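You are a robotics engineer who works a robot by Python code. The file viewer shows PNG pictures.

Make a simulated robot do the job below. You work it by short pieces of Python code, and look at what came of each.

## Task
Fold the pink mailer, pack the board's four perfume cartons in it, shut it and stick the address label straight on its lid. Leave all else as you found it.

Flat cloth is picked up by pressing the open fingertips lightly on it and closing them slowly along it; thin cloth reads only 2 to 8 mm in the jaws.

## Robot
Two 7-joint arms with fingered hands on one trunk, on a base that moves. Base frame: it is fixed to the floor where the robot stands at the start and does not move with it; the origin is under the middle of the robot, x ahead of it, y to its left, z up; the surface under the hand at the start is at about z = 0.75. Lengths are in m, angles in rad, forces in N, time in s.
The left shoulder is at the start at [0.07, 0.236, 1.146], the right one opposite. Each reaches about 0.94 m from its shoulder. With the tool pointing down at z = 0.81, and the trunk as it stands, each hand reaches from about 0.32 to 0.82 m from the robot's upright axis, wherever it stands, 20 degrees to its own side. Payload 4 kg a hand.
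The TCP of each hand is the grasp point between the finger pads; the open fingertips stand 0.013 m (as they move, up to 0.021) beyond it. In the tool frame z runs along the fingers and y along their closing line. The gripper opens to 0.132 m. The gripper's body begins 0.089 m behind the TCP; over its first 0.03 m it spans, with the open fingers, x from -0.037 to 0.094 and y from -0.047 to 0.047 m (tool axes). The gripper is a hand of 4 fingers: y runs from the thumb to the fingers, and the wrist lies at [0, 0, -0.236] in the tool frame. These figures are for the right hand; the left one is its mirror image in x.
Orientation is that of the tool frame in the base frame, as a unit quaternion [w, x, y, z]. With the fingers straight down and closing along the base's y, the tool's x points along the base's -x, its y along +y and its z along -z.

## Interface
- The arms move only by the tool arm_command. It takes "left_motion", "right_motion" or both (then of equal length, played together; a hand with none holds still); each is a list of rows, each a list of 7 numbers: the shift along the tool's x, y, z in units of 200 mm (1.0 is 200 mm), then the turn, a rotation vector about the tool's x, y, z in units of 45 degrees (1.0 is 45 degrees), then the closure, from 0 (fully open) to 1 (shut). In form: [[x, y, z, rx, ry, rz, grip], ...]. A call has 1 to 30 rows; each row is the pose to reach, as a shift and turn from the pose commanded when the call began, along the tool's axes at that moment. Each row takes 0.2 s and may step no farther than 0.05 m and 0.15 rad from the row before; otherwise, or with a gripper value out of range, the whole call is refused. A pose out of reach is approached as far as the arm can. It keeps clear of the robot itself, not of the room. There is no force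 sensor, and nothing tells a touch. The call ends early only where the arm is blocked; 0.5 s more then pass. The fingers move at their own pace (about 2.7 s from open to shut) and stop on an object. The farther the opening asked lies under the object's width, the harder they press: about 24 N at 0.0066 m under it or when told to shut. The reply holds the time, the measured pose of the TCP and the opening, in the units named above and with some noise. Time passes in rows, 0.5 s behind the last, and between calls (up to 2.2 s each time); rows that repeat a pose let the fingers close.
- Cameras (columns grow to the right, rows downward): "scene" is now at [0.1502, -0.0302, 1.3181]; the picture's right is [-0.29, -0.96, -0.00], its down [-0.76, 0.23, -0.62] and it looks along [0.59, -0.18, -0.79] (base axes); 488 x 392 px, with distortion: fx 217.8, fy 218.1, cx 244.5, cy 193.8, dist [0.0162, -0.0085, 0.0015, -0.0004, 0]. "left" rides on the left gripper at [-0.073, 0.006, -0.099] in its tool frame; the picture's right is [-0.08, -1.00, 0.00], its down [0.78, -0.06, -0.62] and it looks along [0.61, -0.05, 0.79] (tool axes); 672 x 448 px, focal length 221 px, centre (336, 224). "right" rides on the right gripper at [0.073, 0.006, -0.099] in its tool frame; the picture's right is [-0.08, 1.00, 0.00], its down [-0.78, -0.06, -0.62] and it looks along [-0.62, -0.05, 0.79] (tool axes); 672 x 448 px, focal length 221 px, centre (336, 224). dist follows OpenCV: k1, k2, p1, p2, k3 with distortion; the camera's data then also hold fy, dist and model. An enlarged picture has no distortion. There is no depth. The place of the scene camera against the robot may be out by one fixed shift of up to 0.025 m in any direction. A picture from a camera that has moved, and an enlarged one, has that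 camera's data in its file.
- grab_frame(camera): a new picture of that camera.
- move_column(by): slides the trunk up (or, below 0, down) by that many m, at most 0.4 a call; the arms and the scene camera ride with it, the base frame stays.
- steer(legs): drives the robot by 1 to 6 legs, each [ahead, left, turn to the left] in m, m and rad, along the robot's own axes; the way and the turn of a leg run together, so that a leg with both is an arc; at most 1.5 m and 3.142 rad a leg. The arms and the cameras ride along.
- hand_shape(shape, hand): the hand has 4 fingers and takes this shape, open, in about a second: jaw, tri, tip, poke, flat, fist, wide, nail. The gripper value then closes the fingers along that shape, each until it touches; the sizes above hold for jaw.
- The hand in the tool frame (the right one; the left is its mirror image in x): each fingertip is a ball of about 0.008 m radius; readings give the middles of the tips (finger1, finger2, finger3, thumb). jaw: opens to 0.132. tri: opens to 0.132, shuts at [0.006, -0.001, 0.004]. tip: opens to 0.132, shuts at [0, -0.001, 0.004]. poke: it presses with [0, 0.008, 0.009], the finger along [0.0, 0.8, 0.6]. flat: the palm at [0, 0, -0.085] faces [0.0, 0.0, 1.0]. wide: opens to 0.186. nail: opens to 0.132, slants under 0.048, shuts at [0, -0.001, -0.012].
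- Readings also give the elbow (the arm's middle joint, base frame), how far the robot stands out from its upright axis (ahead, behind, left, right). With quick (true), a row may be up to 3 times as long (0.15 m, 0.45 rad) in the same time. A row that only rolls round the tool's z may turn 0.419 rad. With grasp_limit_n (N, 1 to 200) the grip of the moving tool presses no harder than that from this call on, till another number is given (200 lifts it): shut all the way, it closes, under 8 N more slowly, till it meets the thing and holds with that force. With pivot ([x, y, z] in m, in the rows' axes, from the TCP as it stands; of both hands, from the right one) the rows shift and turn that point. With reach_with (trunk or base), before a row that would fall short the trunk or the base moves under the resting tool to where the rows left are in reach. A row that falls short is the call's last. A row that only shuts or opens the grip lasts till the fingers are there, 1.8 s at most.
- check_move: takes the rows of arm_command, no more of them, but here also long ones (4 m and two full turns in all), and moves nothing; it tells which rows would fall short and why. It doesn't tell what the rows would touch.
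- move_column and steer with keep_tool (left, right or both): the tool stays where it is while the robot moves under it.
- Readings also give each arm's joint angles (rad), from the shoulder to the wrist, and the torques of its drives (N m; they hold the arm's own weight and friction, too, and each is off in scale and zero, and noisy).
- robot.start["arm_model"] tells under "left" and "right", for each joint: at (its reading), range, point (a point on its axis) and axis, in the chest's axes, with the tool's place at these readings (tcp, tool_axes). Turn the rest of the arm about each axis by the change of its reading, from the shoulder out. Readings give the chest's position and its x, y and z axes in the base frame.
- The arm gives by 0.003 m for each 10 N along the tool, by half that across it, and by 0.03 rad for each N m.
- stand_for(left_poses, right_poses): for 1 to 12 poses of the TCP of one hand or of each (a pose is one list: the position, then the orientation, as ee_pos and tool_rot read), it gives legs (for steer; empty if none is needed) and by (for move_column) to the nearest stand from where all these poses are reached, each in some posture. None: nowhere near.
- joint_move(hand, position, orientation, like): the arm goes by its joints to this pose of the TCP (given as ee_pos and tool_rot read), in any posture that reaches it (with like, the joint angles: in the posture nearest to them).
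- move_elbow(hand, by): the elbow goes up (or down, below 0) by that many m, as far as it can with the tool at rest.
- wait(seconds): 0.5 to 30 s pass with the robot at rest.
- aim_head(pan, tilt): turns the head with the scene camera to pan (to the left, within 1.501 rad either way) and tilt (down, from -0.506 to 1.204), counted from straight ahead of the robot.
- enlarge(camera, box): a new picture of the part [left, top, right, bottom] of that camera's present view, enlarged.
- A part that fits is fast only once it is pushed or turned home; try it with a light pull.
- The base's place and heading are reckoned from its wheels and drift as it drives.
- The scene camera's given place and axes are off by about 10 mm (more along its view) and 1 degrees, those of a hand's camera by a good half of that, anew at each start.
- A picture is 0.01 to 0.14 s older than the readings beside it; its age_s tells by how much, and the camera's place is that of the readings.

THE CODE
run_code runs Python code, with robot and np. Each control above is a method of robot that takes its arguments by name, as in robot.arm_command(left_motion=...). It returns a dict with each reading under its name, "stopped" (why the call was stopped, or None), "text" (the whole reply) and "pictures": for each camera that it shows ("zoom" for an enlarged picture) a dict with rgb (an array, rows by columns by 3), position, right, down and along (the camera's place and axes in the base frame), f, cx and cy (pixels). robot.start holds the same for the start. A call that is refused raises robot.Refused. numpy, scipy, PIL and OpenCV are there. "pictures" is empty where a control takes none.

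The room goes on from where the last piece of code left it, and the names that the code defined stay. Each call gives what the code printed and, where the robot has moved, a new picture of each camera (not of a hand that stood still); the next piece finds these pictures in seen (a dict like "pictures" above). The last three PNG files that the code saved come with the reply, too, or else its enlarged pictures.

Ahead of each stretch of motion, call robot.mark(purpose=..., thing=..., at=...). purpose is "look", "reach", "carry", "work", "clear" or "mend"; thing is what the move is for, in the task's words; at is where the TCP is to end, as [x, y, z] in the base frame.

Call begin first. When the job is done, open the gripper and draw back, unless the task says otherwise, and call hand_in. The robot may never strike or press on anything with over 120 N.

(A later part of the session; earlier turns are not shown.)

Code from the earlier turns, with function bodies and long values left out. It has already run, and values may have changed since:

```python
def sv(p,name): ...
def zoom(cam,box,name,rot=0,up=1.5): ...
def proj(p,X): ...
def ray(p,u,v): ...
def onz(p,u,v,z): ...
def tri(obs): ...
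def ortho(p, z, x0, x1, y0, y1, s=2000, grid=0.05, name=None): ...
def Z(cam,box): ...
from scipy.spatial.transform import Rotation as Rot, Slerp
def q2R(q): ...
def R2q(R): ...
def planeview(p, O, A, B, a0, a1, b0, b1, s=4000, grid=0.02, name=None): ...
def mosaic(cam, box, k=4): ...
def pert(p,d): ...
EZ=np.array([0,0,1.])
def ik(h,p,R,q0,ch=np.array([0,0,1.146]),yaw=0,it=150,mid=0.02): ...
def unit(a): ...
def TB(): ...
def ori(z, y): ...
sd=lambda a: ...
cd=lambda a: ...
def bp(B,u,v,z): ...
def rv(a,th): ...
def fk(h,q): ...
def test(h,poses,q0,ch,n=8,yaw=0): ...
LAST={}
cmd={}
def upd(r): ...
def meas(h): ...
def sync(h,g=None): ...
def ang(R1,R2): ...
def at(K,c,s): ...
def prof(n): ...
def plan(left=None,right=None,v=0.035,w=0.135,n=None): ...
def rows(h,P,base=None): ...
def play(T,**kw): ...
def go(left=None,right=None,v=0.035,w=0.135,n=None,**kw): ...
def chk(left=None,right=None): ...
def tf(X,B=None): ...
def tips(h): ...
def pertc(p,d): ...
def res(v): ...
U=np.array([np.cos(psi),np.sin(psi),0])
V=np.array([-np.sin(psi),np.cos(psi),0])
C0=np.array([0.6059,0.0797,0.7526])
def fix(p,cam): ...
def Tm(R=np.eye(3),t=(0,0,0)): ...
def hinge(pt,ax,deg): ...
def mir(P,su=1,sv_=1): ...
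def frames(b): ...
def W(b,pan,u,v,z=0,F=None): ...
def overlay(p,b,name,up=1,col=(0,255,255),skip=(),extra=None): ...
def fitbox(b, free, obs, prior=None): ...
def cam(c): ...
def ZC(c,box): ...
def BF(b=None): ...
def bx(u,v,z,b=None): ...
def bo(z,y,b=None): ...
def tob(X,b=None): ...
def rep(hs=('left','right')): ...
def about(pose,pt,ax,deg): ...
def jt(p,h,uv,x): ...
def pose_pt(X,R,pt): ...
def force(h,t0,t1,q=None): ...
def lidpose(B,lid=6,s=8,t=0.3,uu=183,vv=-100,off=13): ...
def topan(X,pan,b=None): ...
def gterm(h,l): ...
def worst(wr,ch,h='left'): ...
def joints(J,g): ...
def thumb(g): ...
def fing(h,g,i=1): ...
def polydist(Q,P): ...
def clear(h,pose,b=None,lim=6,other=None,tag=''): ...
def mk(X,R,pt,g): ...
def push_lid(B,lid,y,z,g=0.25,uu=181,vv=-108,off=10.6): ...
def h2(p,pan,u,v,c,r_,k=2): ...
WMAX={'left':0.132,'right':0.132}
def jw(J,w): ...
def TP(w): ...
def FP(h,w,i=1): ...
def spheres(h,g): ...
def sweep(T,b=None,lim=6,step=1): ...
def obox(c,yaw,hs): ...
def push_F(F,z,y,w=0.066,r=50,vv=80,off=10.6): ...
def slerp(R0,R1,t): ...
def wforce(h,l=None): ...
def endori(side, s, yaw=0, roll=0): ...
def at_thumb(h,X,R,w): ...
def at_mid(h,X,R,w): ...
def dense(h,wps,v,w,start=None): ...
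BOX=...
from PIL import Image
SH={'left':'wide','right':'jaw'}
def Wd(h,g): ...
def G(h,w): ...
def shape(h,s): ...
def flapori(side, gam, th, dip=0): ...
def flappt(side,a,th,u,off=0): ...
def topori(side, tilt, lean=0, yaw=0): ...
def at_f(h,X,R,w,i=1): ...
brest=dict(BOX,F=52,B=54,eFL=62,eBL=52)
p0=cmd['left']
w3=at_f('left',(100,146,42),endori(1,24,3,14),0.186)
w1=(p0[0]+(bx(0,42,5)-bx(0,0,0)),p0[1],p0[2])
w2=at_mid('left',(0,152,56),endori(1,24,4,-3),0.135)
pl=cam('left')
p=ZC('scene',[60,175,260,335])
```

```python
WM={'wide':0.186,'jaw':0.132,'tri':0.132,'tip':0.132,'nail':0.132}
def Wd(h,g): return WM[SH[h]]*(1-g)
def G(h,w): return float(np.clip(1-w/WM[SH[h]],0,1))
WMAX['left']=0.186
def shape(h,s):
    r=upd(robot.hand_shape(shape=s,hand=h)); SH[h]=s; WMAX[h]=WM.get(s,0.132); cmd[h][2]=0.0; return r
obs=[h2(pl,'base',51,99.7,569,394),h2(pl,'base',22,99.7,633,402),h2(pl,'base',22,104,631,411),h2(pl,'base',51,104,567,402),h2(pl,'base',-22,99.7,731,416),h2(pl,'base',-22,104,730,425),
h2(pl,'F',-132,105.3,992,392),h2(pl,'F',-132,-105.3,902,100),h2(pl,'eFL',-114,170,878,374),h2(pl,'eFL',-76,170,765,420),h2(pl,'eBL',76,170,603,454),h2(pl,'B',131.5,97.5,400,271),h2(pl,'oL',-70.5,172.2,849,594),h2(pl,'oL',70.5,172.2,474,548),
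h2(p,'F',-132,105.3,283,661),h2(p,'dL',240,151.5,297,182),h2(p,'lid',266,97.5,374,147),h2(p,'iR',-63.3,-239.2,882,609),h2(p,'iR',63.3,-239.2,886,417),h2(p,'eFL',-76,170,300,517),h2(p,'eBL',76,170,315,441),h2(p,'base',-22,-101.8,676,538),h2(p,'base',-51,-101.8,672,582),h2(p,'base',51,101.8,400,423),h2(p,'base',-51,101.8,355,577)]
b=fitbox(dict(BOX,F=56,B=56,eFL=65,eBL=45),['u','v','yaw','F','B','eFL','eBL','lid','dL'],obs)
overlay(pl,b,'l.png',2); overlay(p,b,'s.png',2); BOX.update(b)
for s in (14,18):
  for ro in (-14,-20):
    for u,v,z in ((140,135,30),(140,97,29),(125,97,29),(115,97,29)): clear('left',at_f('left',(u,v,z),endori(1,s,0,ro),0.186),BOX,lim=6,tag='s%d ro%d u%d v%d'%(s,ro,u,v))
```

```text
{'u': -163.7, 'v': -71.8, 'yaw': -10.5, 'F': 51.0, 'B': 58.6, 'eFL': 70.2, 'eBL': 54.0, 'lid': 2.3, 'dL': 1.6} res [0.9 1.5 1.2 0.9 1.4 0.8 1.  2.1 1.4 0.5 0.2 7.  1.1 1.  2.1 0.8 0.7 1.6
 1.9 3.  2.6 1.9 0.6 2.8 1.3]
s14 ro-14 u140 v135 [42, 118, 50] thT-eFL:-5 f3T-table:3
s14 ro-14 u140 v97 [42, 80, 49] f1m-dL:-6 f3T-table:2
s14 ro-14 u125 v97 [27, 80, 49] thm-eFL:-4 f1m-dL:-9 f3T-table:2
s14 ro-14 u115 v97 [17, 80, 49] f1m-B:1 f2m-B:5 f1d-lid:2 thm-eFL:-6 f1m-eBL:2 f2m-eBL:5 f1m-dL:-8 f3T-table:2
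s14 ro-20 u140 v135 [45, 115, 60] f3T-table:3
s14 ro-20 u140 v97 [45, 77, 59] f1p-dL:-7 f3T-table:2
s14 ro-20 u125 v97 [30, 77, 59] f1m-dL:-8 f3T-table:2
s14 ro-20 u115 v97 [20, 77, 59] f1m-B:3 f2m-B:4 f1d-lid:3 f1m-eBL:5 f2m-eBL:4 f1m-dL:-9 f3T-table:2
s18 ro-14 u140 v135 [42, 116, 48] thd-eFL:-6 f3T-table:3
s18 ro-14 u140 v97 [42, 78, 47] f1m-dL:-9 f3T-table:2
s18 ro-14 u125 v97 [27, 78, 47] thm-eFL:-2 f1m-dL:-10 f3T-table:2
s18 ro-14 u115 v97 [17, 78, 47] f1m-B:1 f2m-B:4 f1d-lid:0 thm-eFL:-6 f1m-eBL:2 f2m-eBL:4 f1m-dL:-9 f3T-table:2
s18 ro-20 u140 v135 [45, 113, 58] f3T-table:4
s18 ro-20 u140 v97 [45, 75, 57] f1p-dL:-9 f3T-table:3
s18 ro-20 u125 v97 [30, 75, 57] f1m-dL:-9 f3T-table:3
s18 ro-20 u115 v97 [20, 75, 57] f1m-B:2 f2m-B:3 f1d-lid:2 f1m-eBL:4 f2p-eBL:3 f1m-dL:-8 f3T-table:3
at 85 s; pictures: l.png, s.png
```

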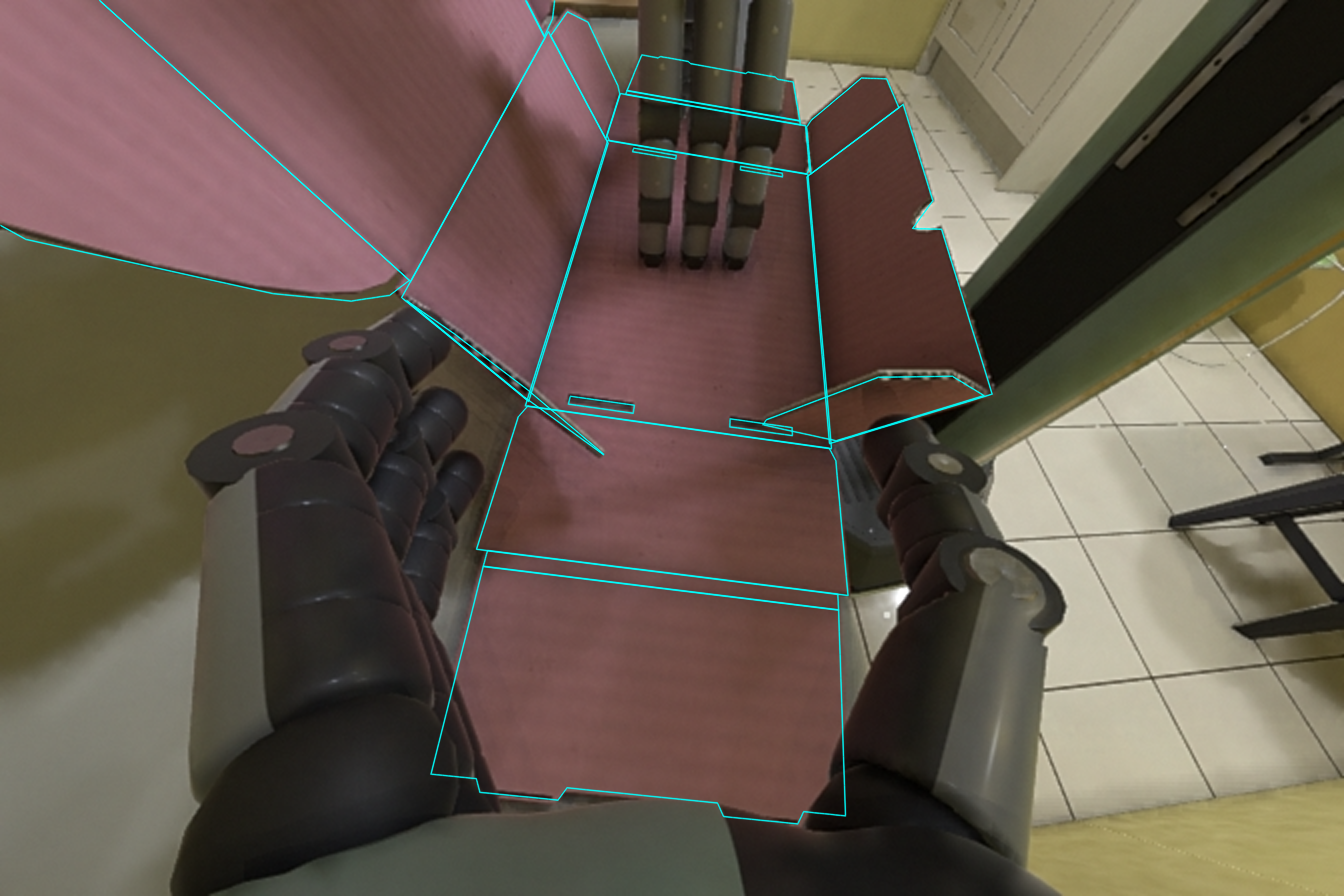

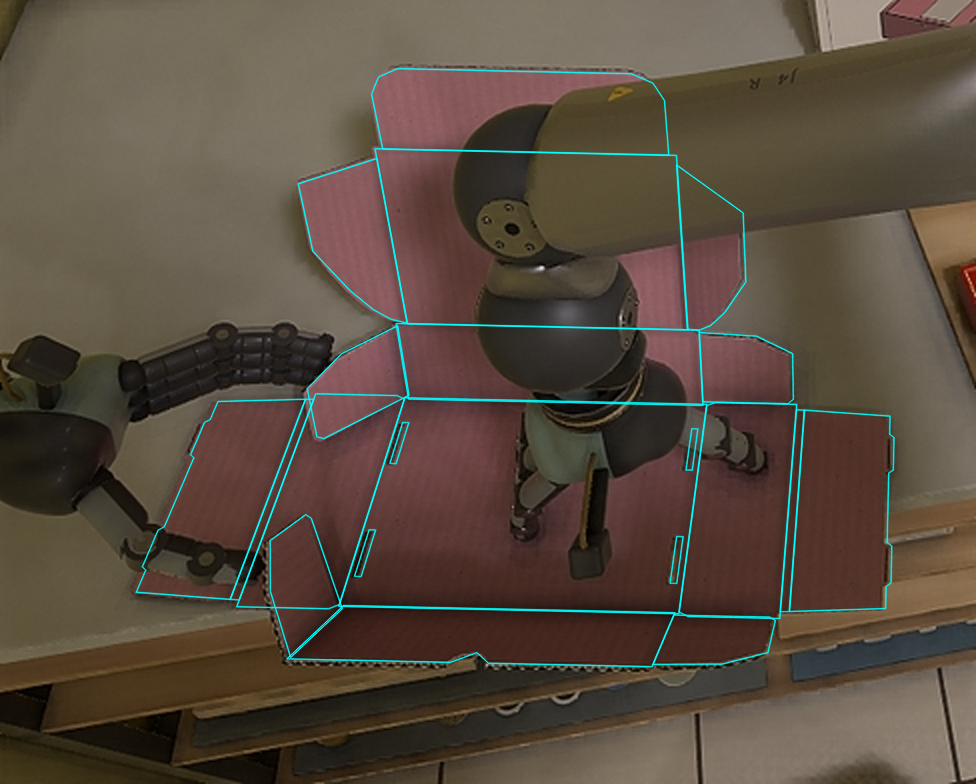

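```python
ch0=np.array(LAST['chest position'])
for s,yw,ro in [(14,-15,-5),(14,-12,-12),(12,-20,0),(14,-8,-18)]:
    print('---',s,yw,ro)
    for u,v,z in ((140,140,30),(140,97,29),(130,97,29),(120,97,29),(112,97,29)): clear('left',at_f('left',(u,v,z),endori(1,s,yw,ro),0.186),BOX,lim=5,tag='u%d v%d'%(u,v))
    for dz in (-0.1,-0.16,-0.22):
        q,e1,e2,P=ik('left',*at_f('left',(140,120,30),endori(1,s,yw,ro),0.186)[:2],LAST['left_joint angles'],ch=ch0+[0,0,dz]); print(dz,np.round(q,2),round(e1,3),round(e2,2),worst(P[4],ch0+[0,0,dz]))
```

```text
--- 14 -15 -5
u140 v140 [39, 153, 35] f3T-table:2
u140 v97 [39, 110, 34] f1m-dL:4 f3T-table:1
u130 v97 [29, 110, 34] f1m-dL:-0 f3T-table:1
u120 v97 [19, 110, 34] f1d-lid:5 f1m-dL:-5 f3T-table:1
u112 v97 [11, 110, 34] f1d-B:-2 f1d-lid:-2 f1d-eBL:-0 f1m-dL:-8 f3T-table:1
-0.1 [ 1.1   0.44 -2.21  0.38  0.01  1.92  2.33] 0.01 0.01 (np.float64(0.628), 0.402)
-0.16 [ 1.31  0.55 -2.3   0.67 -0.18  1.83  2.2 ] 0.0 0.0 (np.float64(0.614), 0.417)
-0.22 [ 1.5   0.63 -2.36  0.89 -0.33  1.78  2.13] 0.0 0.0 (np.float64(0.594), 0.432)
--- 14 -12 -12
u140 v140 [40, 144, 47] f3T-table:2
u140 v97 [40, 101, 46] thT-eFL:-5 f1m-dL:1 f3T-table:1
u130 v97 [30, 101, 46] thT-eFL:-3 f1m-dL:-3 f3T-table:1
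u120 v97 [20, 101, 46] thT-eFL:0 f1m-dL:-6 f3T-table:1
u112 v97 [12, 101, 46] f1d-B:0 f1d-lid:0 thT-eFL:3 f1d-eBL:2 f1m-dL:-8 f3T-table:1
-0.1 [ 1.16  0.48 -2.22  0.49 -0.14  1.84  2.34] 0.0 0.0 (np.float64(0.625), 0.405)
-0.16 [ 1.38  0.59 -2.29  0.8  -0.38  1.75  2.18] 0.0 0.0 (np.float64(0.603), 0.423)
-0.22 [ 1.54  0.67 -2.32  0.98 -0.51  1.71  2.14] 0.0 0.0 (np.float64(0.584), 0.437)
--- 12 -20 0
u140 v140 [41, 164, 28] f3T-table:2 fin-table:-4
u140 v97 [41, 121, 27] fin-iL:3 f3T-table:1 fin-table:-5
u130 v97 [31, 121, 27] f1m-dL:4 fin-iL:-6 f3T-table:1 fin-table:-5
u120 v97 [21, 121, 27] f1d-lid:5 f1m-dL:-2 fin-iL:-7 f3T-table:1 fin-table:-5
u112 v97 [13, 121, 27] f1d-B:-3 f1d-lid:-2 f1d-eBL:-1 f1d-dL:-5 fin-iL:-7 f3T-table:1 fin-table:-5
-0.1 [ 1.09  0.42 -2.23  0.35  0.01  1.88  2.21] 0.019 0.13 (np.float64(0.629), 0.4)
-0.16 [ 1.17  0.43 -2.24  0.35  0.    1.99  2.26] 0.01 0.08 (np.float64(0.629), 0.403)
-0.22 [ 1.38  0.56 -2.31  0.68 -0.07  1.95  2.25] 0.0 0.0 (np.float64(0.613), 0.42)
--- 14 -8 -18
u140 v140 [42, 135, 57] f3T-table:3
u140 v97 [42, 92, 56] f1p-dL:-3 f3T-table:2
u130 v97 [32, 92, 56] f1m-dL:-6 f3T-table:2
u120 v97 [22, 92, 56] f1m-dL:-9 f3T-table:2
u112 v97 [14, 92, 56] f1d-B:2 f1d-lid:1 f1d-eBL:3 f1m-dL:-8 f3T-table:2
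-0.1 [ 1.23  0.55 -2.2   0.68 -0.39  1.71  2.26] 0.0 0.0 (np.float64(0.613), 0.413)
-0.16 [ 1.4   0.65 -2.21  0.9  -0.59  1.65  2.16] 0.0 0.0 (np.float64(0.593), 0.43)
-0.22 [ 1.55  0.73 -2.21  1.06 -0.7   1.61  2.16] 0.0 0.0 (np.float64(0.574), 0.442)
at 85 s; pictures: none, as the robot has not moved
```

```python
from scipy.optimize import brentq
w=0.075
def lev(ro): 
    R=endori(1,38,20,ro); return (R@FP('left',w,2))[2]-(R@TP(w))[2]+0.001
ro=brentq(lev,-40,40); print(ro); Rd=endori(1,38,20,ro)
Ld=at_thumb('left',(-24,172,9),Rd,w); Lh=at_thumb('left',(-28,178,26),Rd,w)
print('f3',np.round(tob(Ld[0]+Rd@FP('left',w,2)),1))
T=plan(left=[Lh,Ld]); sweep(T,BOX,lim=6)
chk(left=[Lh,Ld]);
BOXn=dict(BOX,u=-168.5,v=-70,yaw=0.5)
def carry(pose,b0,b1,k=1.0):
    # pose that rides with the box from b0 to b1 (k: overshoot for slip)
    bb=dict(b0,**{n:b0[n]+k*(b1[n]-b0[n]) for n in('u','v','yaw')}); Rz=rv(EZ,np.radians(bb['yaw']-b0['yaw']))
    return (bx(*tob(pose[0],b0),bb),Rz@pose[1],pose[2])
chk(left=[carry(Ld,BOX,BOXn,1.12)],right=[carry(tuple(cmd['right']),BOX,BOXn,1.12)]);
```

```text
17.066274306137398
f3 [ 66.2 204.3   8. ]
L0 [7, 156, 55] 
L1 [9, 165, 51] 
L2 [12, 174, 46] 
L3 [14, 182, 41] 
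L4 [17, 189, 35] 
L5 [21, 184, 20] thT-oL:0 thT-sL:0 f3T-iL:0 thT-iL:2 f3T-table:2 thT-table:2
every row is in reach
left fingertips at the last pose, as now bent (base frame): [[0.568, 0.17, 0.799], [0.573, 0.184, 0.782], [0.578, 0.198, 0.764], [0.442, 0.198, 0.758]]
every row is in reach
left fingertips at the last pose, as now bent (base frame): [[0.529, 0.198, 0.799], [0.53, 0.213, 0.782], [0.532, 0.227, 0.764], [0.4, 0.199, 0.757]]
right fingertips at the last pose, as now bent (base frame): [[0.408, 0.027, 0.751], [0.431, 0.029, 0.751], [0.454, 0.031, 0.751], [0.444, -0.121, 0.752]]
at 85 s; pictures: scene
```

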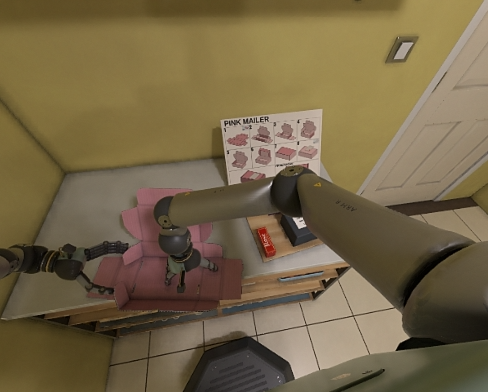

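```python
w=0.056
def lev(ro): 
    R=endori(1,38,20,ro); return (R@FP('left',w,2))[2]-(R@TP(w))[2]
ro=brentq(lev,-40,40); Rd=endori(1,38,20,ro)
Lh=at_thumb('left',(-24,180,24),Rd,w); Ld=at_thumb('left',(-20,176,4.0),Rd,w)
print(ro,'f3',np.round(tob(Ld[0]+Rd@FP('left',w,2)),1))
Rl=(cmd['right'][0]+[0,0,0.0042],cmd['right'][1],0.0)
robot.mark(purpose='reach',thing='pink mailer: left flap',at=[float(x) for x in Ld[0]])
T=plan(left=[Lh,Ld+(0.01,)],right=[Rl]); sweep({'left':T['left']},BOX,lim=4)
r=play(T); rep()
```

```text
22.220006254274818 f3 [ 53.2 201.3   4. ]
L0 [6, 155, 56] 
L1 [7, 161, 52] 
L2 [8, 167, 48] 
L3 [9, 174, 45] 
L4 [10, 180, 41] 
L5 [11, 186, 37] 
L6 [13, 187, 30] 
L7 [14, 186, 20] thT-oL:1 thT-sL:-0 f3T-iL:1 thT-iL:-0 f3T-table:3 thT-table:2
L8 [15, 185, 16] thT-oL:-4 thT-sL:-5 f3T-iL:-4 thT-iL:-5 f3T-table:-2 thT-table:-3
left t=87.3 tcp(box) [ 17.6 181.8  21.7] err [ 1.7 -3.2  6.1] rot [-0.1  -0.79 -0.33] w 0.0483 elb [0.279 0.381 1.208] q [ 1.15  0.85 -2.2   1.04 -0.01  0.95  2.01]
   tool [[-22.8, 32.7, 5.3], [-0.2, 32.8, 5.2], [23.3, 30.8, 4.6], [-0.5, -30.5, 2.7]]
   box [[48.1, 167.5, 43.8], [50.4, 182.4, 27.0], [50.7, 198.0, 9.3], [-10.8, 175.1, 12.6]] tq [13.8, 6.83, 3.22, -2.3, -0.57, -2.11, 0.27]
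right t=87.3 tcp(box) [ 14.4 -72.4  12.5] err [1.4 0.4 4.3] rot [ 0.01 -0.11  0.19] w 0.1316 elb [ 0.369 -0.311  1.165] q [ 1.11  0.02 -1.74  1.27 -1.25 -0.39  1.36]
   tool [[22.7, 73.8, 4.9], [0.4, 73.9, 5.0], [-22.9, 73.8, 5.0], [0.1, -74.0, 3.8]]
   box [[-20.3, -3.5, 7.6], [1.6, 0.4, 7.5], [24.6, 4.2, 7.6], [26.8, -145.4, 8.7]] tq [14.07, -2.31, 4.35, 1.68, 0.51, 0.02, -0.02]
at 87 s; pictures: scene, left
```

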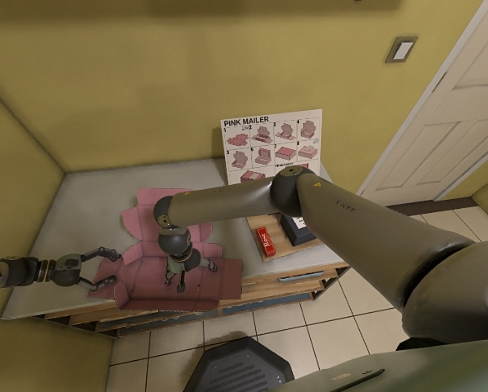

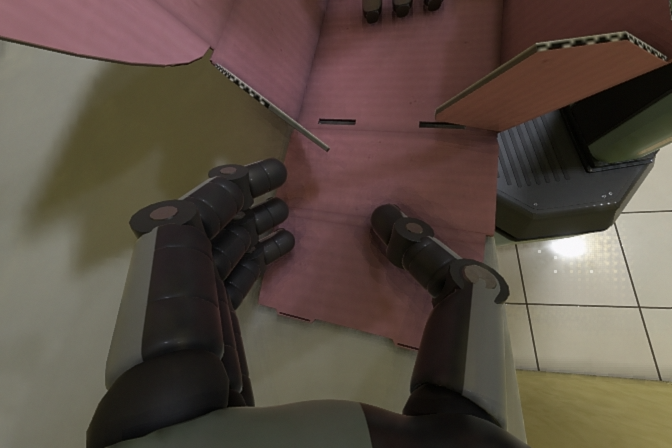

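```python
Lc=(cmd['left'][0]+[0,0,0.001],cmd['left'][1],cmd['left'][2]); Rc_=(cmd['right'][0]+[0,0,0.001],cmd['right'][1],0.0)
L=[carry(Lc,BOX,BOXn,k) for k in (0.55,1.12)]; Rr=[carry(Rc_,BOX,BOXn,k) for k in (0.55,1.12)]
robot.mark(purpose='carry',thing='pink mailer: square it to the table edge',at=[float(x) for x in L[-1][0]])
r=go(left=L,right=Rr,v=0.009,w=0.05); BOXo=dict(BOX); BOX.update(BOXn); rep()
pl=cam('left'); pr=cam('right'); p=ZC('scene',[60,175,260,335])
overlay(pl,BOX,'l.png',2); overlay(p,BOX,'s.png',2); overlay(pr,BOX,'r.png',2)
```

```text
left t=89.3 tcp(box) [ 17.4 182.8  23.1] err [ 6.8 -2.2  6.5] rot [-0.49 -0.08 -0.21] w 0.0591 elb [0.219 0.43  1.219] q [ 1.08  1.07 -2.12  1.32  0.04  0.71  2.07]
   tool [[-23.2, 35.8, 5.3], [0.1, 36.6, 5.2], [23.0, 35.1, 5.1], [0.2, -39.0, 4.2]]
   box [[51.3, 169.8, 46.0], [53.8, 185.2, 28.7], [54.1, 199.9, 11.1], [-18.7, 173.3, 11.0]] tq [6.59, 8.5, 0.14, -0.11, -1.94, -0.54, -0.13]
right t=89.3 tcp(box) [ 13.4 -71.7  12.1] err [-0.9  0.9  2.9] rot [ 0.23  0.04 -0.2 ] w 0.1311 elb [ 0.372 -0.304  1.173] q [ 1.14  0.   -1.78  1.24 -1.23 -0.34  1.15]
   tool [[22.7, 73.8, 4.9], [0.4, 73.9, 5.0], [-22.5, 73.1, 5.7], [0.1, -74.0, 3.8]]
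   box [[-22.5, -3.3, 7.5], [-0.6, 0.9, 7.4], [22.0, 4.3, 6.7], [26.9, -144.4, 8.0]] tq [15.6, -1.57, 4.57, 0.92, 0.49, -0.57, -0.29]
at 89 s; pictures: scene, right, left, l.png, s.png, r.png
```

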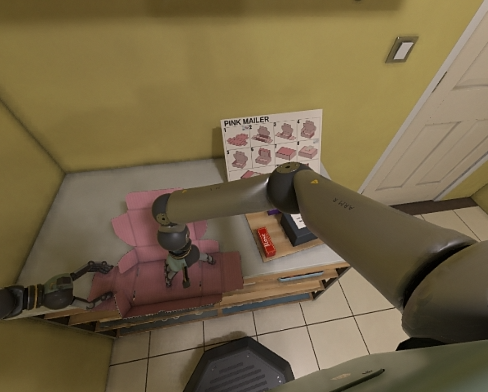

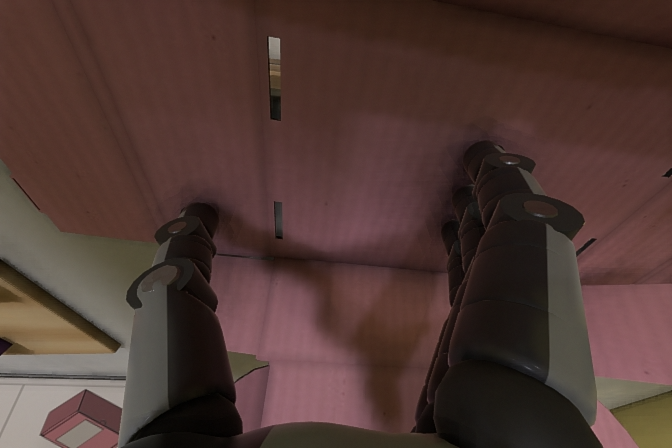

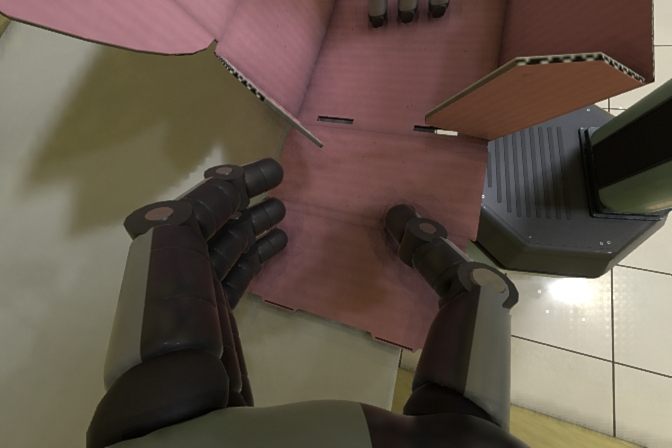

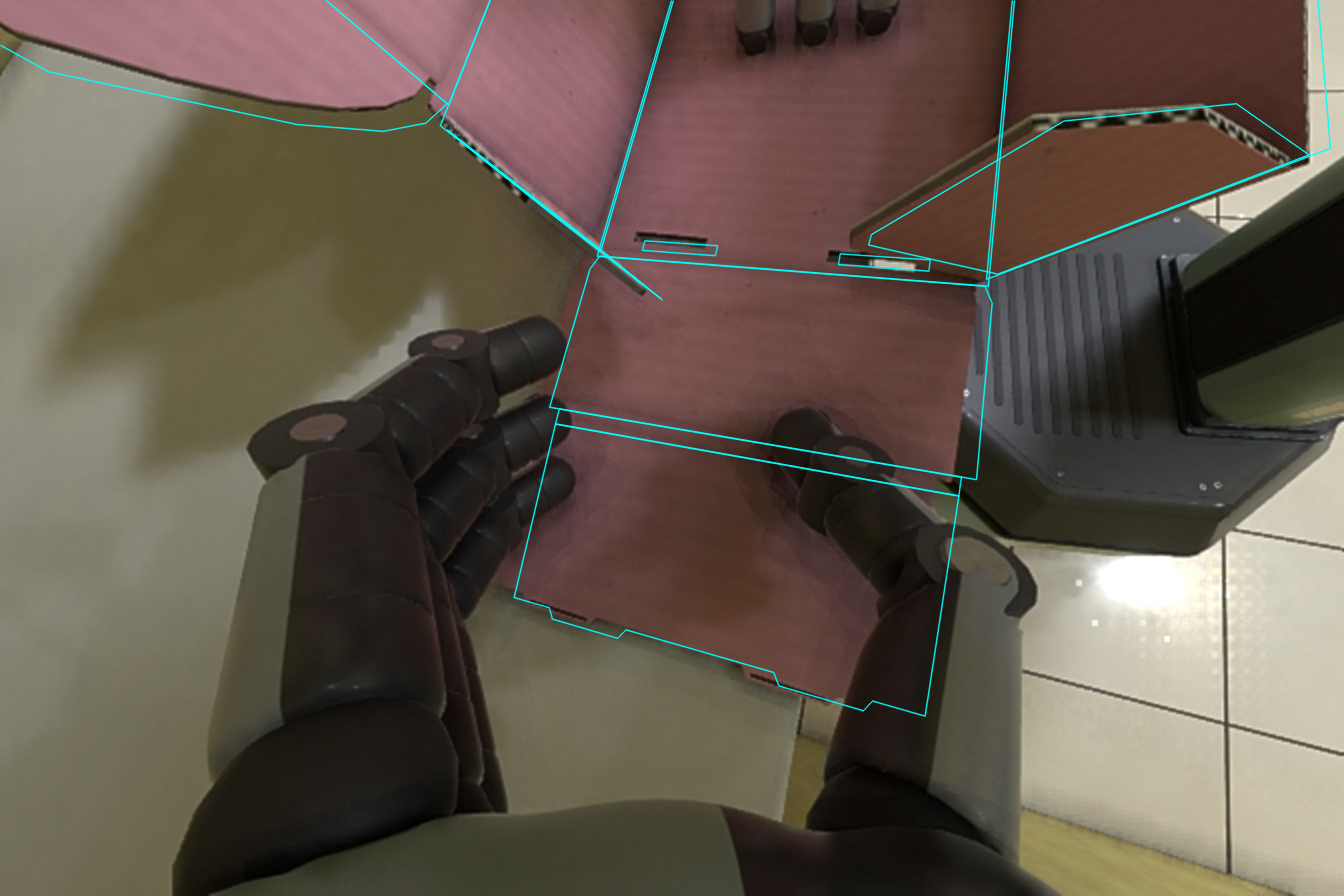

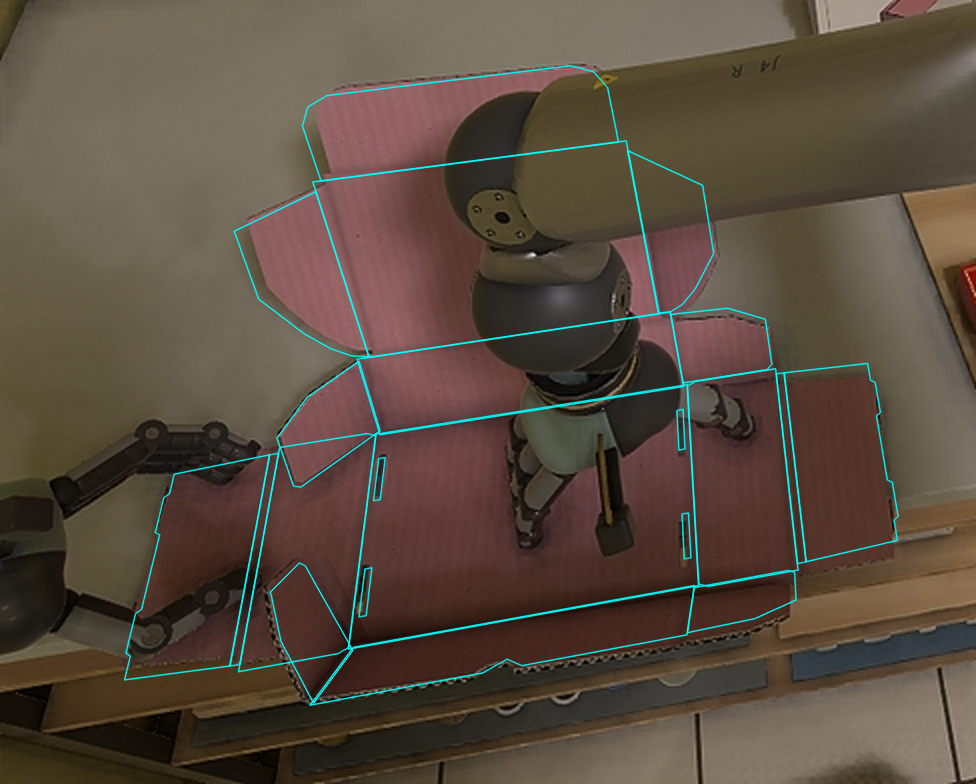

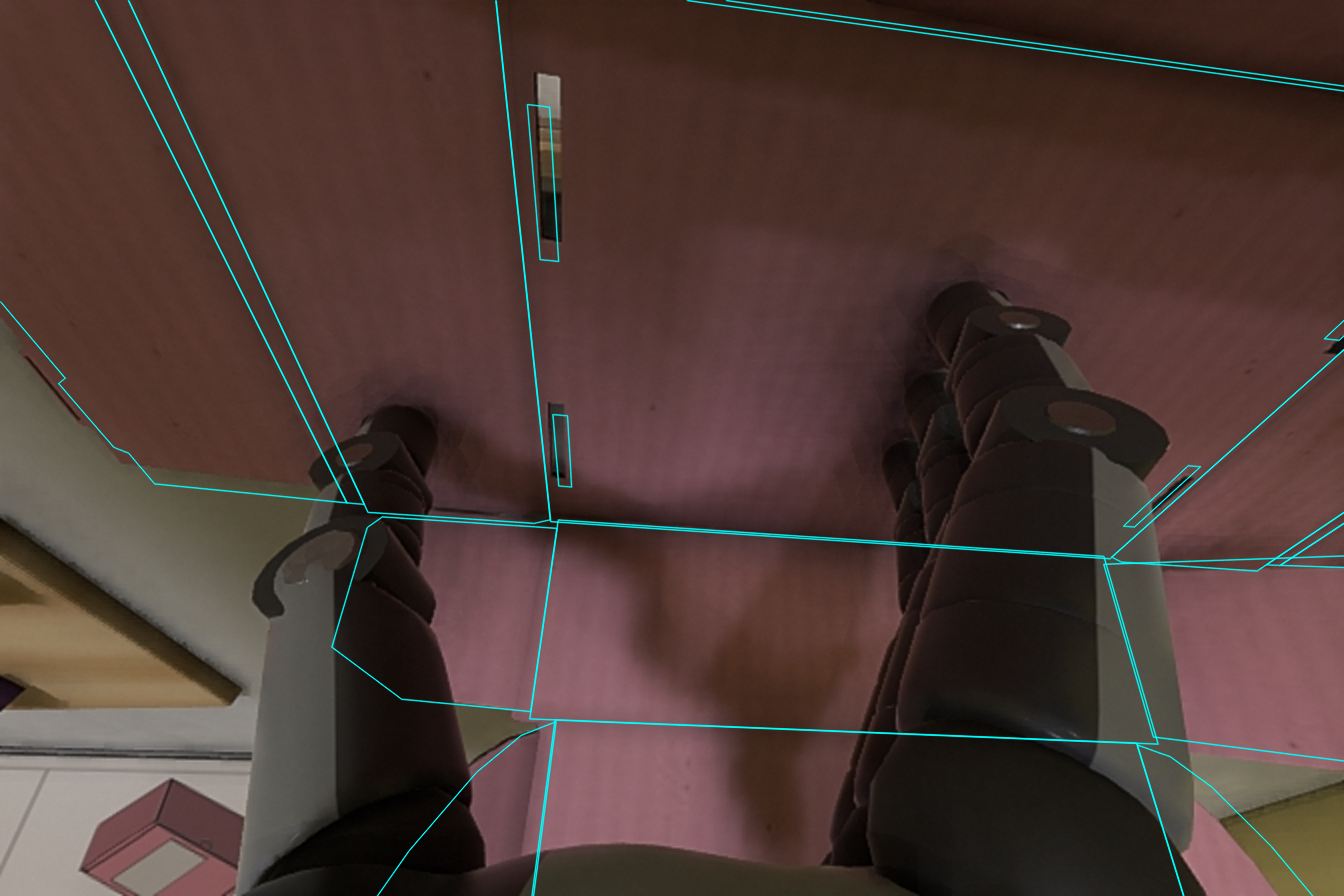

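```python
obs=[h2(pl,'base',51,99.7,637,232),h2(pl,'base',22,99.7,708,238),h2(pl,'base',51,104,636,240),h2(pl,'base',-22,99.7,828,250),h2(pl,'base',-51,104,915,270),h2(pl,'oL',-70.5,172.2,954,474),h2(pl,'F',-132,105.3,1311,160),h2(pl,'eFL',-76,170,853,237),h2(pl,'eBL',76,170,644,293),h2(pl,'B',131.5,97.5,433,82),
h2(pr,'base',-51,-104,537,73),h2(pr,'base',-51,-99.7,560,74),h2(pr,'base',-22,-99.7,561,241),h2(pr,'base',-22,-104,541,239),h2(pr,'base',22,-104,550,403),h2(pr,'base',51,-99.7,566,477),h2(pr,'iR',63.3,-239.2,120,463),h2(pr,'B',131.5,-105.3,512,719),
h2(p,'iR',-63.3,-239.2,893,557),h2(p,'iL',-63.3,239.2,130,668),h2(p,'lid',266,97.5,327,176),h2(p,'dL',240,151.5,247,221)]
b=fitbox(BOX,['u','v','yaw','F','B','eFL','eBL','lid'],obs); BOX.update(b)
ch0=np.array(LAST['chest position'])
def flapL(th,gam,a=105,u=-52,w=0.04,side=1,lag=0,h='left',off=-10):
    R=bo(*flapori(side,gam,th-lag)); return mk(bx(*flappt(side,a,th,u,off)),R,TP(w),G(h,w))
for dy in (0,-0.08):
  for gam in (0,20,40):
    q=LAST['left_joint angles']; print('dy',dy,'gam',gam)
    for th in (-6,30,60,90,110):
        ps_=flapL(th,gam); q,e1,e2,P=ik('left',ps_[0],ps_[1],q,ch=ch0+[0,dy,0]); print('  ',th,np.round(q,2),round(e1,3),round(e2,2),worst(P[4],ch0+[0,dy,0]),'elb',np.round(P[3],2),'wr',np.round(P[4],2))
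```

```text
{'u': -169.1, 'v': -70.6, 'yaw': -1.8, 'F': 50.9, 'B': 59.8, 'eFL': 69.5, 'eBL': 53.4, 'lid': -0.1} res [1.1 1.7 1.7 1.9 1.8 4.1 2.2 0.4 0.5 7.7 2.3 3.  1.3 0.9 2.3 1.7 3.  3.4
 1.8 3.2 0.8 0.3]
dy 0 gam 0
   -6 [-0.43  0.53 -0.46  1.28  0.65  0.68  0.82] 0.0 0.0 (np.float64(0.542), 0.419) elb [-0.04  0.3   1.03] wr [0.11 0.26 0.8 ]
   30 [-0.54  0.65 -0.5   1.59  0.71  0.5   0.13] 0.0 0.0 (np.float64(0.486), 0.442) elb [-0.06  0.34  1.07] wr [0.1  0.25 0.85]
   60 [-0.56  0.67 -0.59  1.76  0.77  0.39 -0.5 ] 0.0 0.0 (np.float64(0.452), 0.441) elb [-0.07  0.34  1.07] wr [0.09 0.21 0.88]
   90 [-0.53  0.61 -0.69  1.8   0.8   0.36 -1.14] 0.0 0.0 (np.float64(0.443), 0.422) elb [-0.07  0.32  1.06] wr [0.08 0.16 0.88]
   110 [-0.5   0.53 -0.75  1.75  0.82  0.38 -1.53] 0.0 0.0 (np.float64(0.454), 0.401) elb [-0.07  0.3   1.04] wr [0.07 0.12 0.87]
dy 0 gam 20
   -6 [-0.29  0.67 -0.56  1.08  0.53  0.99  0.91] 0.0 0.0 (np.float64(0.571), 0.434) elb [0.   0.34 1.05] wr [0.14 0.34 0.8 ]
   30 [-0.34  1.06 -0.87  1.64  0.74  0.4   0.37] 0.0 0.0 (np.float64(0.476), 0.476) elb [0.01 0.43 1.14] wr [0.12 0.33 0.9 ]
   60 [-0.3   1.14 -1.02  1.97  0.82  0.01 -0.3 ] 0.0 0.0 (np.float64(0.404), 0.481) elb [0.03 0.44 1.16] wr [0.11 0.28 0.95]
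   90 [-0.42  0.87 -0.9   2.08  0.87 -0.19 -1.15] 0.0 0.0 (np.float64(0.375), 0.455) elb [-0.02  0.39  1.09] wr [0.09 0.17 0.95]
   110 [-0.49  0.59 -0.82  2.02  0.89 -0.14 -1.71] 0.0 0.0 (np.float64(0.391), 0.411) elb [-0.06  0.31  1.05] wr [0.08 0.1  0.94]
dy 0 gam 40
   -6 [-0.04  0.71 -0.69  0.79  0.17  1.37  0.75] 0.0 0.0 (np.float64(0.604), 0.44) elb [0.07 0.35 1.05] wr [0.2  0.41 0.8 ]
   30 [-0.09  1.26 -1.06  1.64  0.46  0.52  0.47] 0.0 0.0 (np.float64(0.477), 0.49) elb [0.06 0.46 1.19] wr [0.18 0.4  0.94]
   60 [-0.01  1.4  -1.15  2.1   0.42 -0.15 -0.04] 0.0 0.0 (np.float64(0.371), 0.494) elb [0.07 0.48 1.24] wr [0.17 0.32 1.02]
   90 [-0.16  1.05 -1.06  2.28  0.73 -0.75 -0.99] 0.0 0.0 (np.float64(0.325), 0.477) elb [0.04 0.43 1.13] wr [0.14 0.19 1.01]
   110 [-0.47  0.41 -0.74  2.19  0.98 -0.61 -2.05] 0.0 0.0 (np.float64(0.349), 0.396) elb [-0.07  0.26  1.02] wr [0.12 0.05 0.99]
dy -0.08 gam 0
   -6 [-0.41  0.58 -0.35  1.15  0.61  0.79  0.94] 0.0 0.0 (np.float64(0.562), 0.355) elb [-0.03  0.24  1.04] wr [0.11 0.25 0.8 ]
   30 [-0.57  0.71 -0.37  1.49  0.67  0.59  0.27] 0.0 0.0 (np.float64(0.506), 0.379) elb [-0.06  0.28  1.08] wr [0.1  0.24 0.85]
   60 [-0.62  0.76 -0.45  1.68  0.75  0.46 -0.33] 0.0 0.0 (np.float64(0.468), 0.382) elb [-0.07  0.29  1.1 ] wr [0.09 0.2  0.88]
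   90 [-0.6   0.72 -0.56  1.76  0.79  0.41 -0.96] 0.0 0.0 (np.float64(0.452), 0.371) elb [-0.07  0.28  1.09] wr [0.08 0.15 0.88]
   110 [-0.56  0.66 -0.63  1.73  0.81  0.42 -1.37] 0.0 0.0 (np.float64(0.457), 0.355) elb [-0.07  0.26  1.07] wr [0.07 0.12 0.87]
dy -0.08 gam 20
   -6 [-0.24  0.67 -0.42  0.87  0.38  1.18  0.93] 0.0 0.0 (np.float64(0.596), 0.363) elb [0.02 0.26 1.05] wr [0.14 0.33 0.8 ]
   30 [-0.4   1.1  -0.75  1.48  0.75  0.55  0.53] 0.0 0.0 (np.float64(0.507), 0.402) elb [0.01 0.36 1.15] wr [0.12 0.32 0.9 ]
   60 [-0.29  1.28 -1.05  1.85  0.88  0.11 -0.08] 0.0 0.0 (np.float64(0.43), 0.411) elb [0.04 0.38 1.2 ] wr [0.11 0.27 0.95]
   90 [-0.39  1.11 -0.96  2.04  0.93 -0.15 -0.89] 0.0 0.0 (np.float64(0.386), 0.4) elb [0.01 0.36 1.15] wr [0.09 0.17 0.96]
   110 [-0.51  0.82 -0.79  2.02  0.91 -0.14 -1.48] 0.0 0.0 (np.float64(0.391), 0.373) elb [-0.05  0.3   1.09] wr [0.08 0.1  0.94]
dy -0.08 gam 40
   -6 [ 0.22  0.63 -0.77  0.24 -0.    1.71  0.67] 0.003 0.0 (np.float64(0.63), 0.362) elb [0.14 0.25 1.04] wr [0.22 0.39 0.81]
   30 [-0.14  1.28 -0.97  1.44  0.5   0.72  0.59] 0.0 0.0 (np.float64(0.514), 0.412) elb [0.06 0.39 1.2 ] wr [0.18 0.38 0.94]
   60 [-0.01  1.52 -1.18  1.97  0.46  0.05  0.09] 0.0 0.0 (np.float64(0.402), 0.414) elb [0.07 0.41 1.28] wr [0.17 0.31 1.03]
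   90 [-0.06  1.34 -1.16  2.24  0.64 -0.6  -0.66] 0.0 0.0 (np.float64(0.334), 0.414) elb [0.06 0.39 1.22] wr [0.15 0.19 1.03]
   110 [-0.44  0.79 -0.77  2.22  0.93 -0.68 -1.66] 0.0 0.0 (np.float64(0.341), 0.376) elb [-0.03  0.29  1.08] wr [0.12 0.07 0.99]
at 89 s; pictures: none, as the robot has not moved
```

```python
robot.mark(purpose='reach',thing='pink mailer: left side flap',at=[float(x) for x in meas('left')[0]])
r=upd(robot.steer(legs=[[0,-0.07,0]],keep_tool='both')); print(r['stopped'], r['robot x, y, heading']); rep()
```

```text
None [-0.0097, -0.1666, 0.003]
left t=91.6 tcp(box) [  7.6 183.1  22.9] err [ 3.8 -3.   6.3] rot [-0.61  0.2  -0.18] w 0.0561 elb [0.212 0.359 1.219] q [ 1.04  1.08 -2.08  1.14  0.03  0.9   2.04]
   tool [[-23.2, 35.8, 5.3], [0.1, 36.6, 5.2], [23.0, 35.1, 5.1], [0.3, -36.7, 3.8]]
   box [[42.2, 171.6, 45.7], [43.9, 187.0, 28.3], [43.5, 201.7, 10.7], [-26.1, 172.9, 11.7]] tq [8.7, 8.97, 1.62, -1.67, -0.88, -1.54, -0.16]
right t=91.6 tcp(box) [ 17.3 -70.   11.8] err [-0.4  1.3  2.6] rot [ 0.34  0.05 -0.09] w 0.1315 elb [ 0.355 -0.299  1.175] q [ 1.12 -0.22 -1.78  0.97 -1.23 -0.3   1.1 ]
   tool [[22.7, 73.8, 4.9], [0.4, 73.9, 5.0], [-23.1, 75.1, 4.7], [0.1, -76.2, 3.4]]
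   box [[-21.5, -3.2, 7.3], [0.2, 1.9, 7.2], [22.8, 8.4, 7.6], [34.3, -144.3, 7.9]] tq [15.09, -2.89, 4.08, 1.0, 0.01, -0.33, -0.14]
at 92 s; pictures: scene
```

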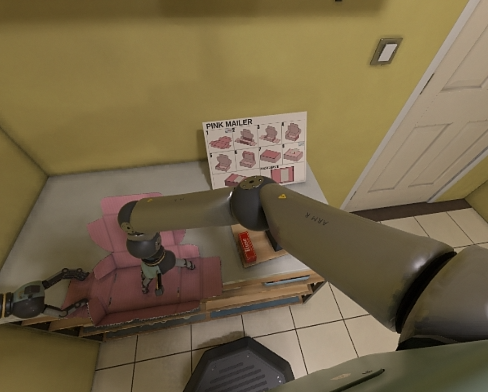

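```python
def oriZ(side,psi,dip,roll):
    z=np.array([cd(dip)*cd(psi),-side*cd(dip)*sd(psi),-sd(dip)]); y0=unit(np.array([0,0,1.])-z*z[2]); y1=np.cross(z,y0)
    if y1[1]*side>0: y1=-y1
    return bo(z,y0*cd(roll)+y1*sd(roll))
def liftpose(h,side,th,a=100,u=-54,w=0.046,off=-10.5,psi=(25,0),dip=(18,30),roll=(8,95)):
    t=np.clip(th/110,0,1); f=lambda x:x[0]+t*(x[1]-x[0])
    return mk(bx(*flappt(side,a,th,u,off)),oriZ(side,f(psi),f(dip),f(roll)),TP(w),G(h,w))
ch0=np.array(LAST['chest position']); sync('left')
Rst=oriZ(1,25,18,8)
l0=(cmd['left'][0]+[0,0,0.03],cmd['left'][1],cmd['left'][2])
l1=at_thumb('left',(-92,205,22),slerp(cmd['left'][1],Rst,0.75),0.05)
l2=at_thumb('left',(-88,208,-18),Rst,0.046)
l3=liftpose('left',1,0,off=-16)
T=plan(left=[l0,l1,l2,l3]); sweep(T,BOX,lim=8)
for th in (0,20,40,60,80,95,110):
    e=max(70,th+3); clear('left',liftpose('left',1,th),dict(BOX,oL=th,eFL=e,eBL=max(54,min(e,th+10))),lim=8,other=tuple(cmd['right']),tag='th%d'%th)
W_=[l0,l1,l2,l3]+[liftpose('left',1,th) for th in (0,20,40,60,80,95,110)]
chk(left=W_)
q=LAST['left_joint angles']
for ps_ in W_:
    q,e1,e2,P=ik('left',ps_[0],ps_[1],q,ch=ch0); print(np.round(q,2),round(e1,3),worst(P[4],ch0),np.round(P[4],2))
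```

```text
L0 [8, 183, 39] 
L1 [1, 185, 53] 
L2 [-11, 187, 53] 
L3 [-22, 190, 53] 
L4 [-33, 193, 54] 
L5 [-45, 195, 54] 
L6 [-56, 198, 54] 
L7 [-68, 201, 54] 
L8 [-79, 203, 54] 
L9 [-81, 202, 38] 
L10 [-83, 202, 22] 
L11 [-66, 201, 15] thT-iL:7
L12 [-50, 201, 16] thT-iL:5 thT-table:6
th0 [-50, 201, 22] thT-iL:-0 thT-table:6
th20 [-52, 191, 54] thT-iL:-0
th40 [-54, 169, 81] thT-iL:0
th60 [-55, 140, 100] thT-iL:0
th80 [-57, 105, 108] thT-iL:1
th95 [-58, 77, 106] thT-iL:1
th110 [-59, 51, 97] thT-iL:1
every row is in reach
left fingertips at the last pose, as now bent (base frame): [[0.364, 0.056, 0.824], [0.376, 0.052, 0.844], [0.387, 0.049, 0.864], [0.388, 0.124, 0.851]]
[ 0.65  1.13 -1.24  1.16 -0.74  0.78  1.53] 0.0 (np.float64(0.56), 0.416) [0.4  0.4  1.03]
[-0.1   1.38 -1.13  1.58  0.53  0.49  1.16] 0.0 (np.float64(0.489), 0.424) [0.16 0.38 0.96]
[-0.28  1.11 -0.91  1.34  0.64  0.64  0.86] 0.0 (np.float64(0.532), 0.41) [0.12 0.36 0.88]
[-0.21  1.09 -0.9   1.33  0.55  0.62  0.85] 0.0 (np.float64(0.534), 0.41) [0.16 0.36 0.89]
[-0.21  1.11 -0.91  1.35  0.56  0.6   0.85] 0.0 (np.float64(0.53), 0.411) [0.16 0.36 0.89]
[-0.2   1.25 -1.03  1.58  0.68  0.37  0.62] 0.0 (np.float64(0.489), 0.419) [0.14 0.34 0.93]
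[-0.17  1.33 -1.12  1.79  0.74  0.16  0.31] 0.0 (np.float64(0.445), 0.423) [0.13 0.31 0.96]
[-0.16  1.36 -1.16  1.96  0.78 -0.03 -0.04] 0.0 (np.float64(0.405), 0.424) [0.13 0.27 0.98]
[-0.19  1.3  -1.15  2.09  0.81 -0.21 -0.43] 0.0 (np.float64(0.373), 0.422) [0.12 0.23 0.99]
[-0.24  1.21 -1.1   2.15  0.84 -0.33 -0.75] 0.0 (np.float64(0.359), 0.418) [0.11 0.19 0.99]
[-0.3   1.07 -1.03  2.16  0.86 -0.41 -1.08] 0.0 (np.float64(0.355), 0.407) [0.1  0.15 0.98]
at 92 s; pictures: scene
```

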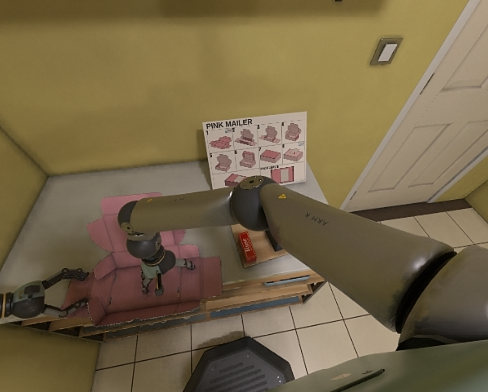

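```python
Rp=(cmd['right'][0]-[0,0,0.003],cmd['right'][1],0.0)
robot.mark(purpose='reach',thing='pink mailer: left side flap',at=[float(x) for x in l2[0]])
r=go(left=[l0,l1,l2],right=[Rp]); rep()
pl=cam('left'); overlay(pl,BOX,'l.png',2,extra=np.array([C0+U*(-0.2015)+V*v+EZ*-0.002 for v in np.arange(0,0.4,0.02)]))
```

```text
left t=94.5 tcp(box) [-83.3 201.2  14.8] err [ 0.9 -0.   0.5] rot [-0.17  0.02 -0.15] w 0.0455 elb [0.123 0.36  1.15 ] q [ 0.42  1.09 -2.07  1.18  1.25  0.33  1.26]
   tool [[-23.4, 31.1, 5.0], [-0.4, 30.9, 4.8], [22.3, 30.7, 4.5], [-0.2, -32.4, 3.0]]
   box [[-83.0, 170.7, 39.5], [-72.6, 191.0, 42.4], [-62.5, 211.2, 45.2], [-87.9, 208.0, -16.7]] tq [6.15, 17.0, 3.27, 0.71, 1.92, 0.15, 0.33]
right t=94.5 tcp(box) [ 20.  -69.7  11.9] err [2.4 1.5 5.7] rot [ 0.34  0.05 -0.09] w 0.1314 elb [ 0.355 -0.299  1.175] q [ 1.12 -0.22 -1.78  0.97 -1.23 -0.3   1.1 ]
   tool [[22.7, 73.8, 4.9], [0.4, 73.9, 5.0], [-23.2, 74.3, 4.1], [0.1, -76.2, 3.4]]
   box [[-18.7, -2.9, 7.4], [3.0, 2.2, 7.3], [25.9, 7.9, 8.3], [37.1, -144.0, 8.0]] tq [15.25, -4.17, 3.96, 1.13, -0.23, 0.08, -0.08]
at 94 s; pictures: scene, left, l.png
```

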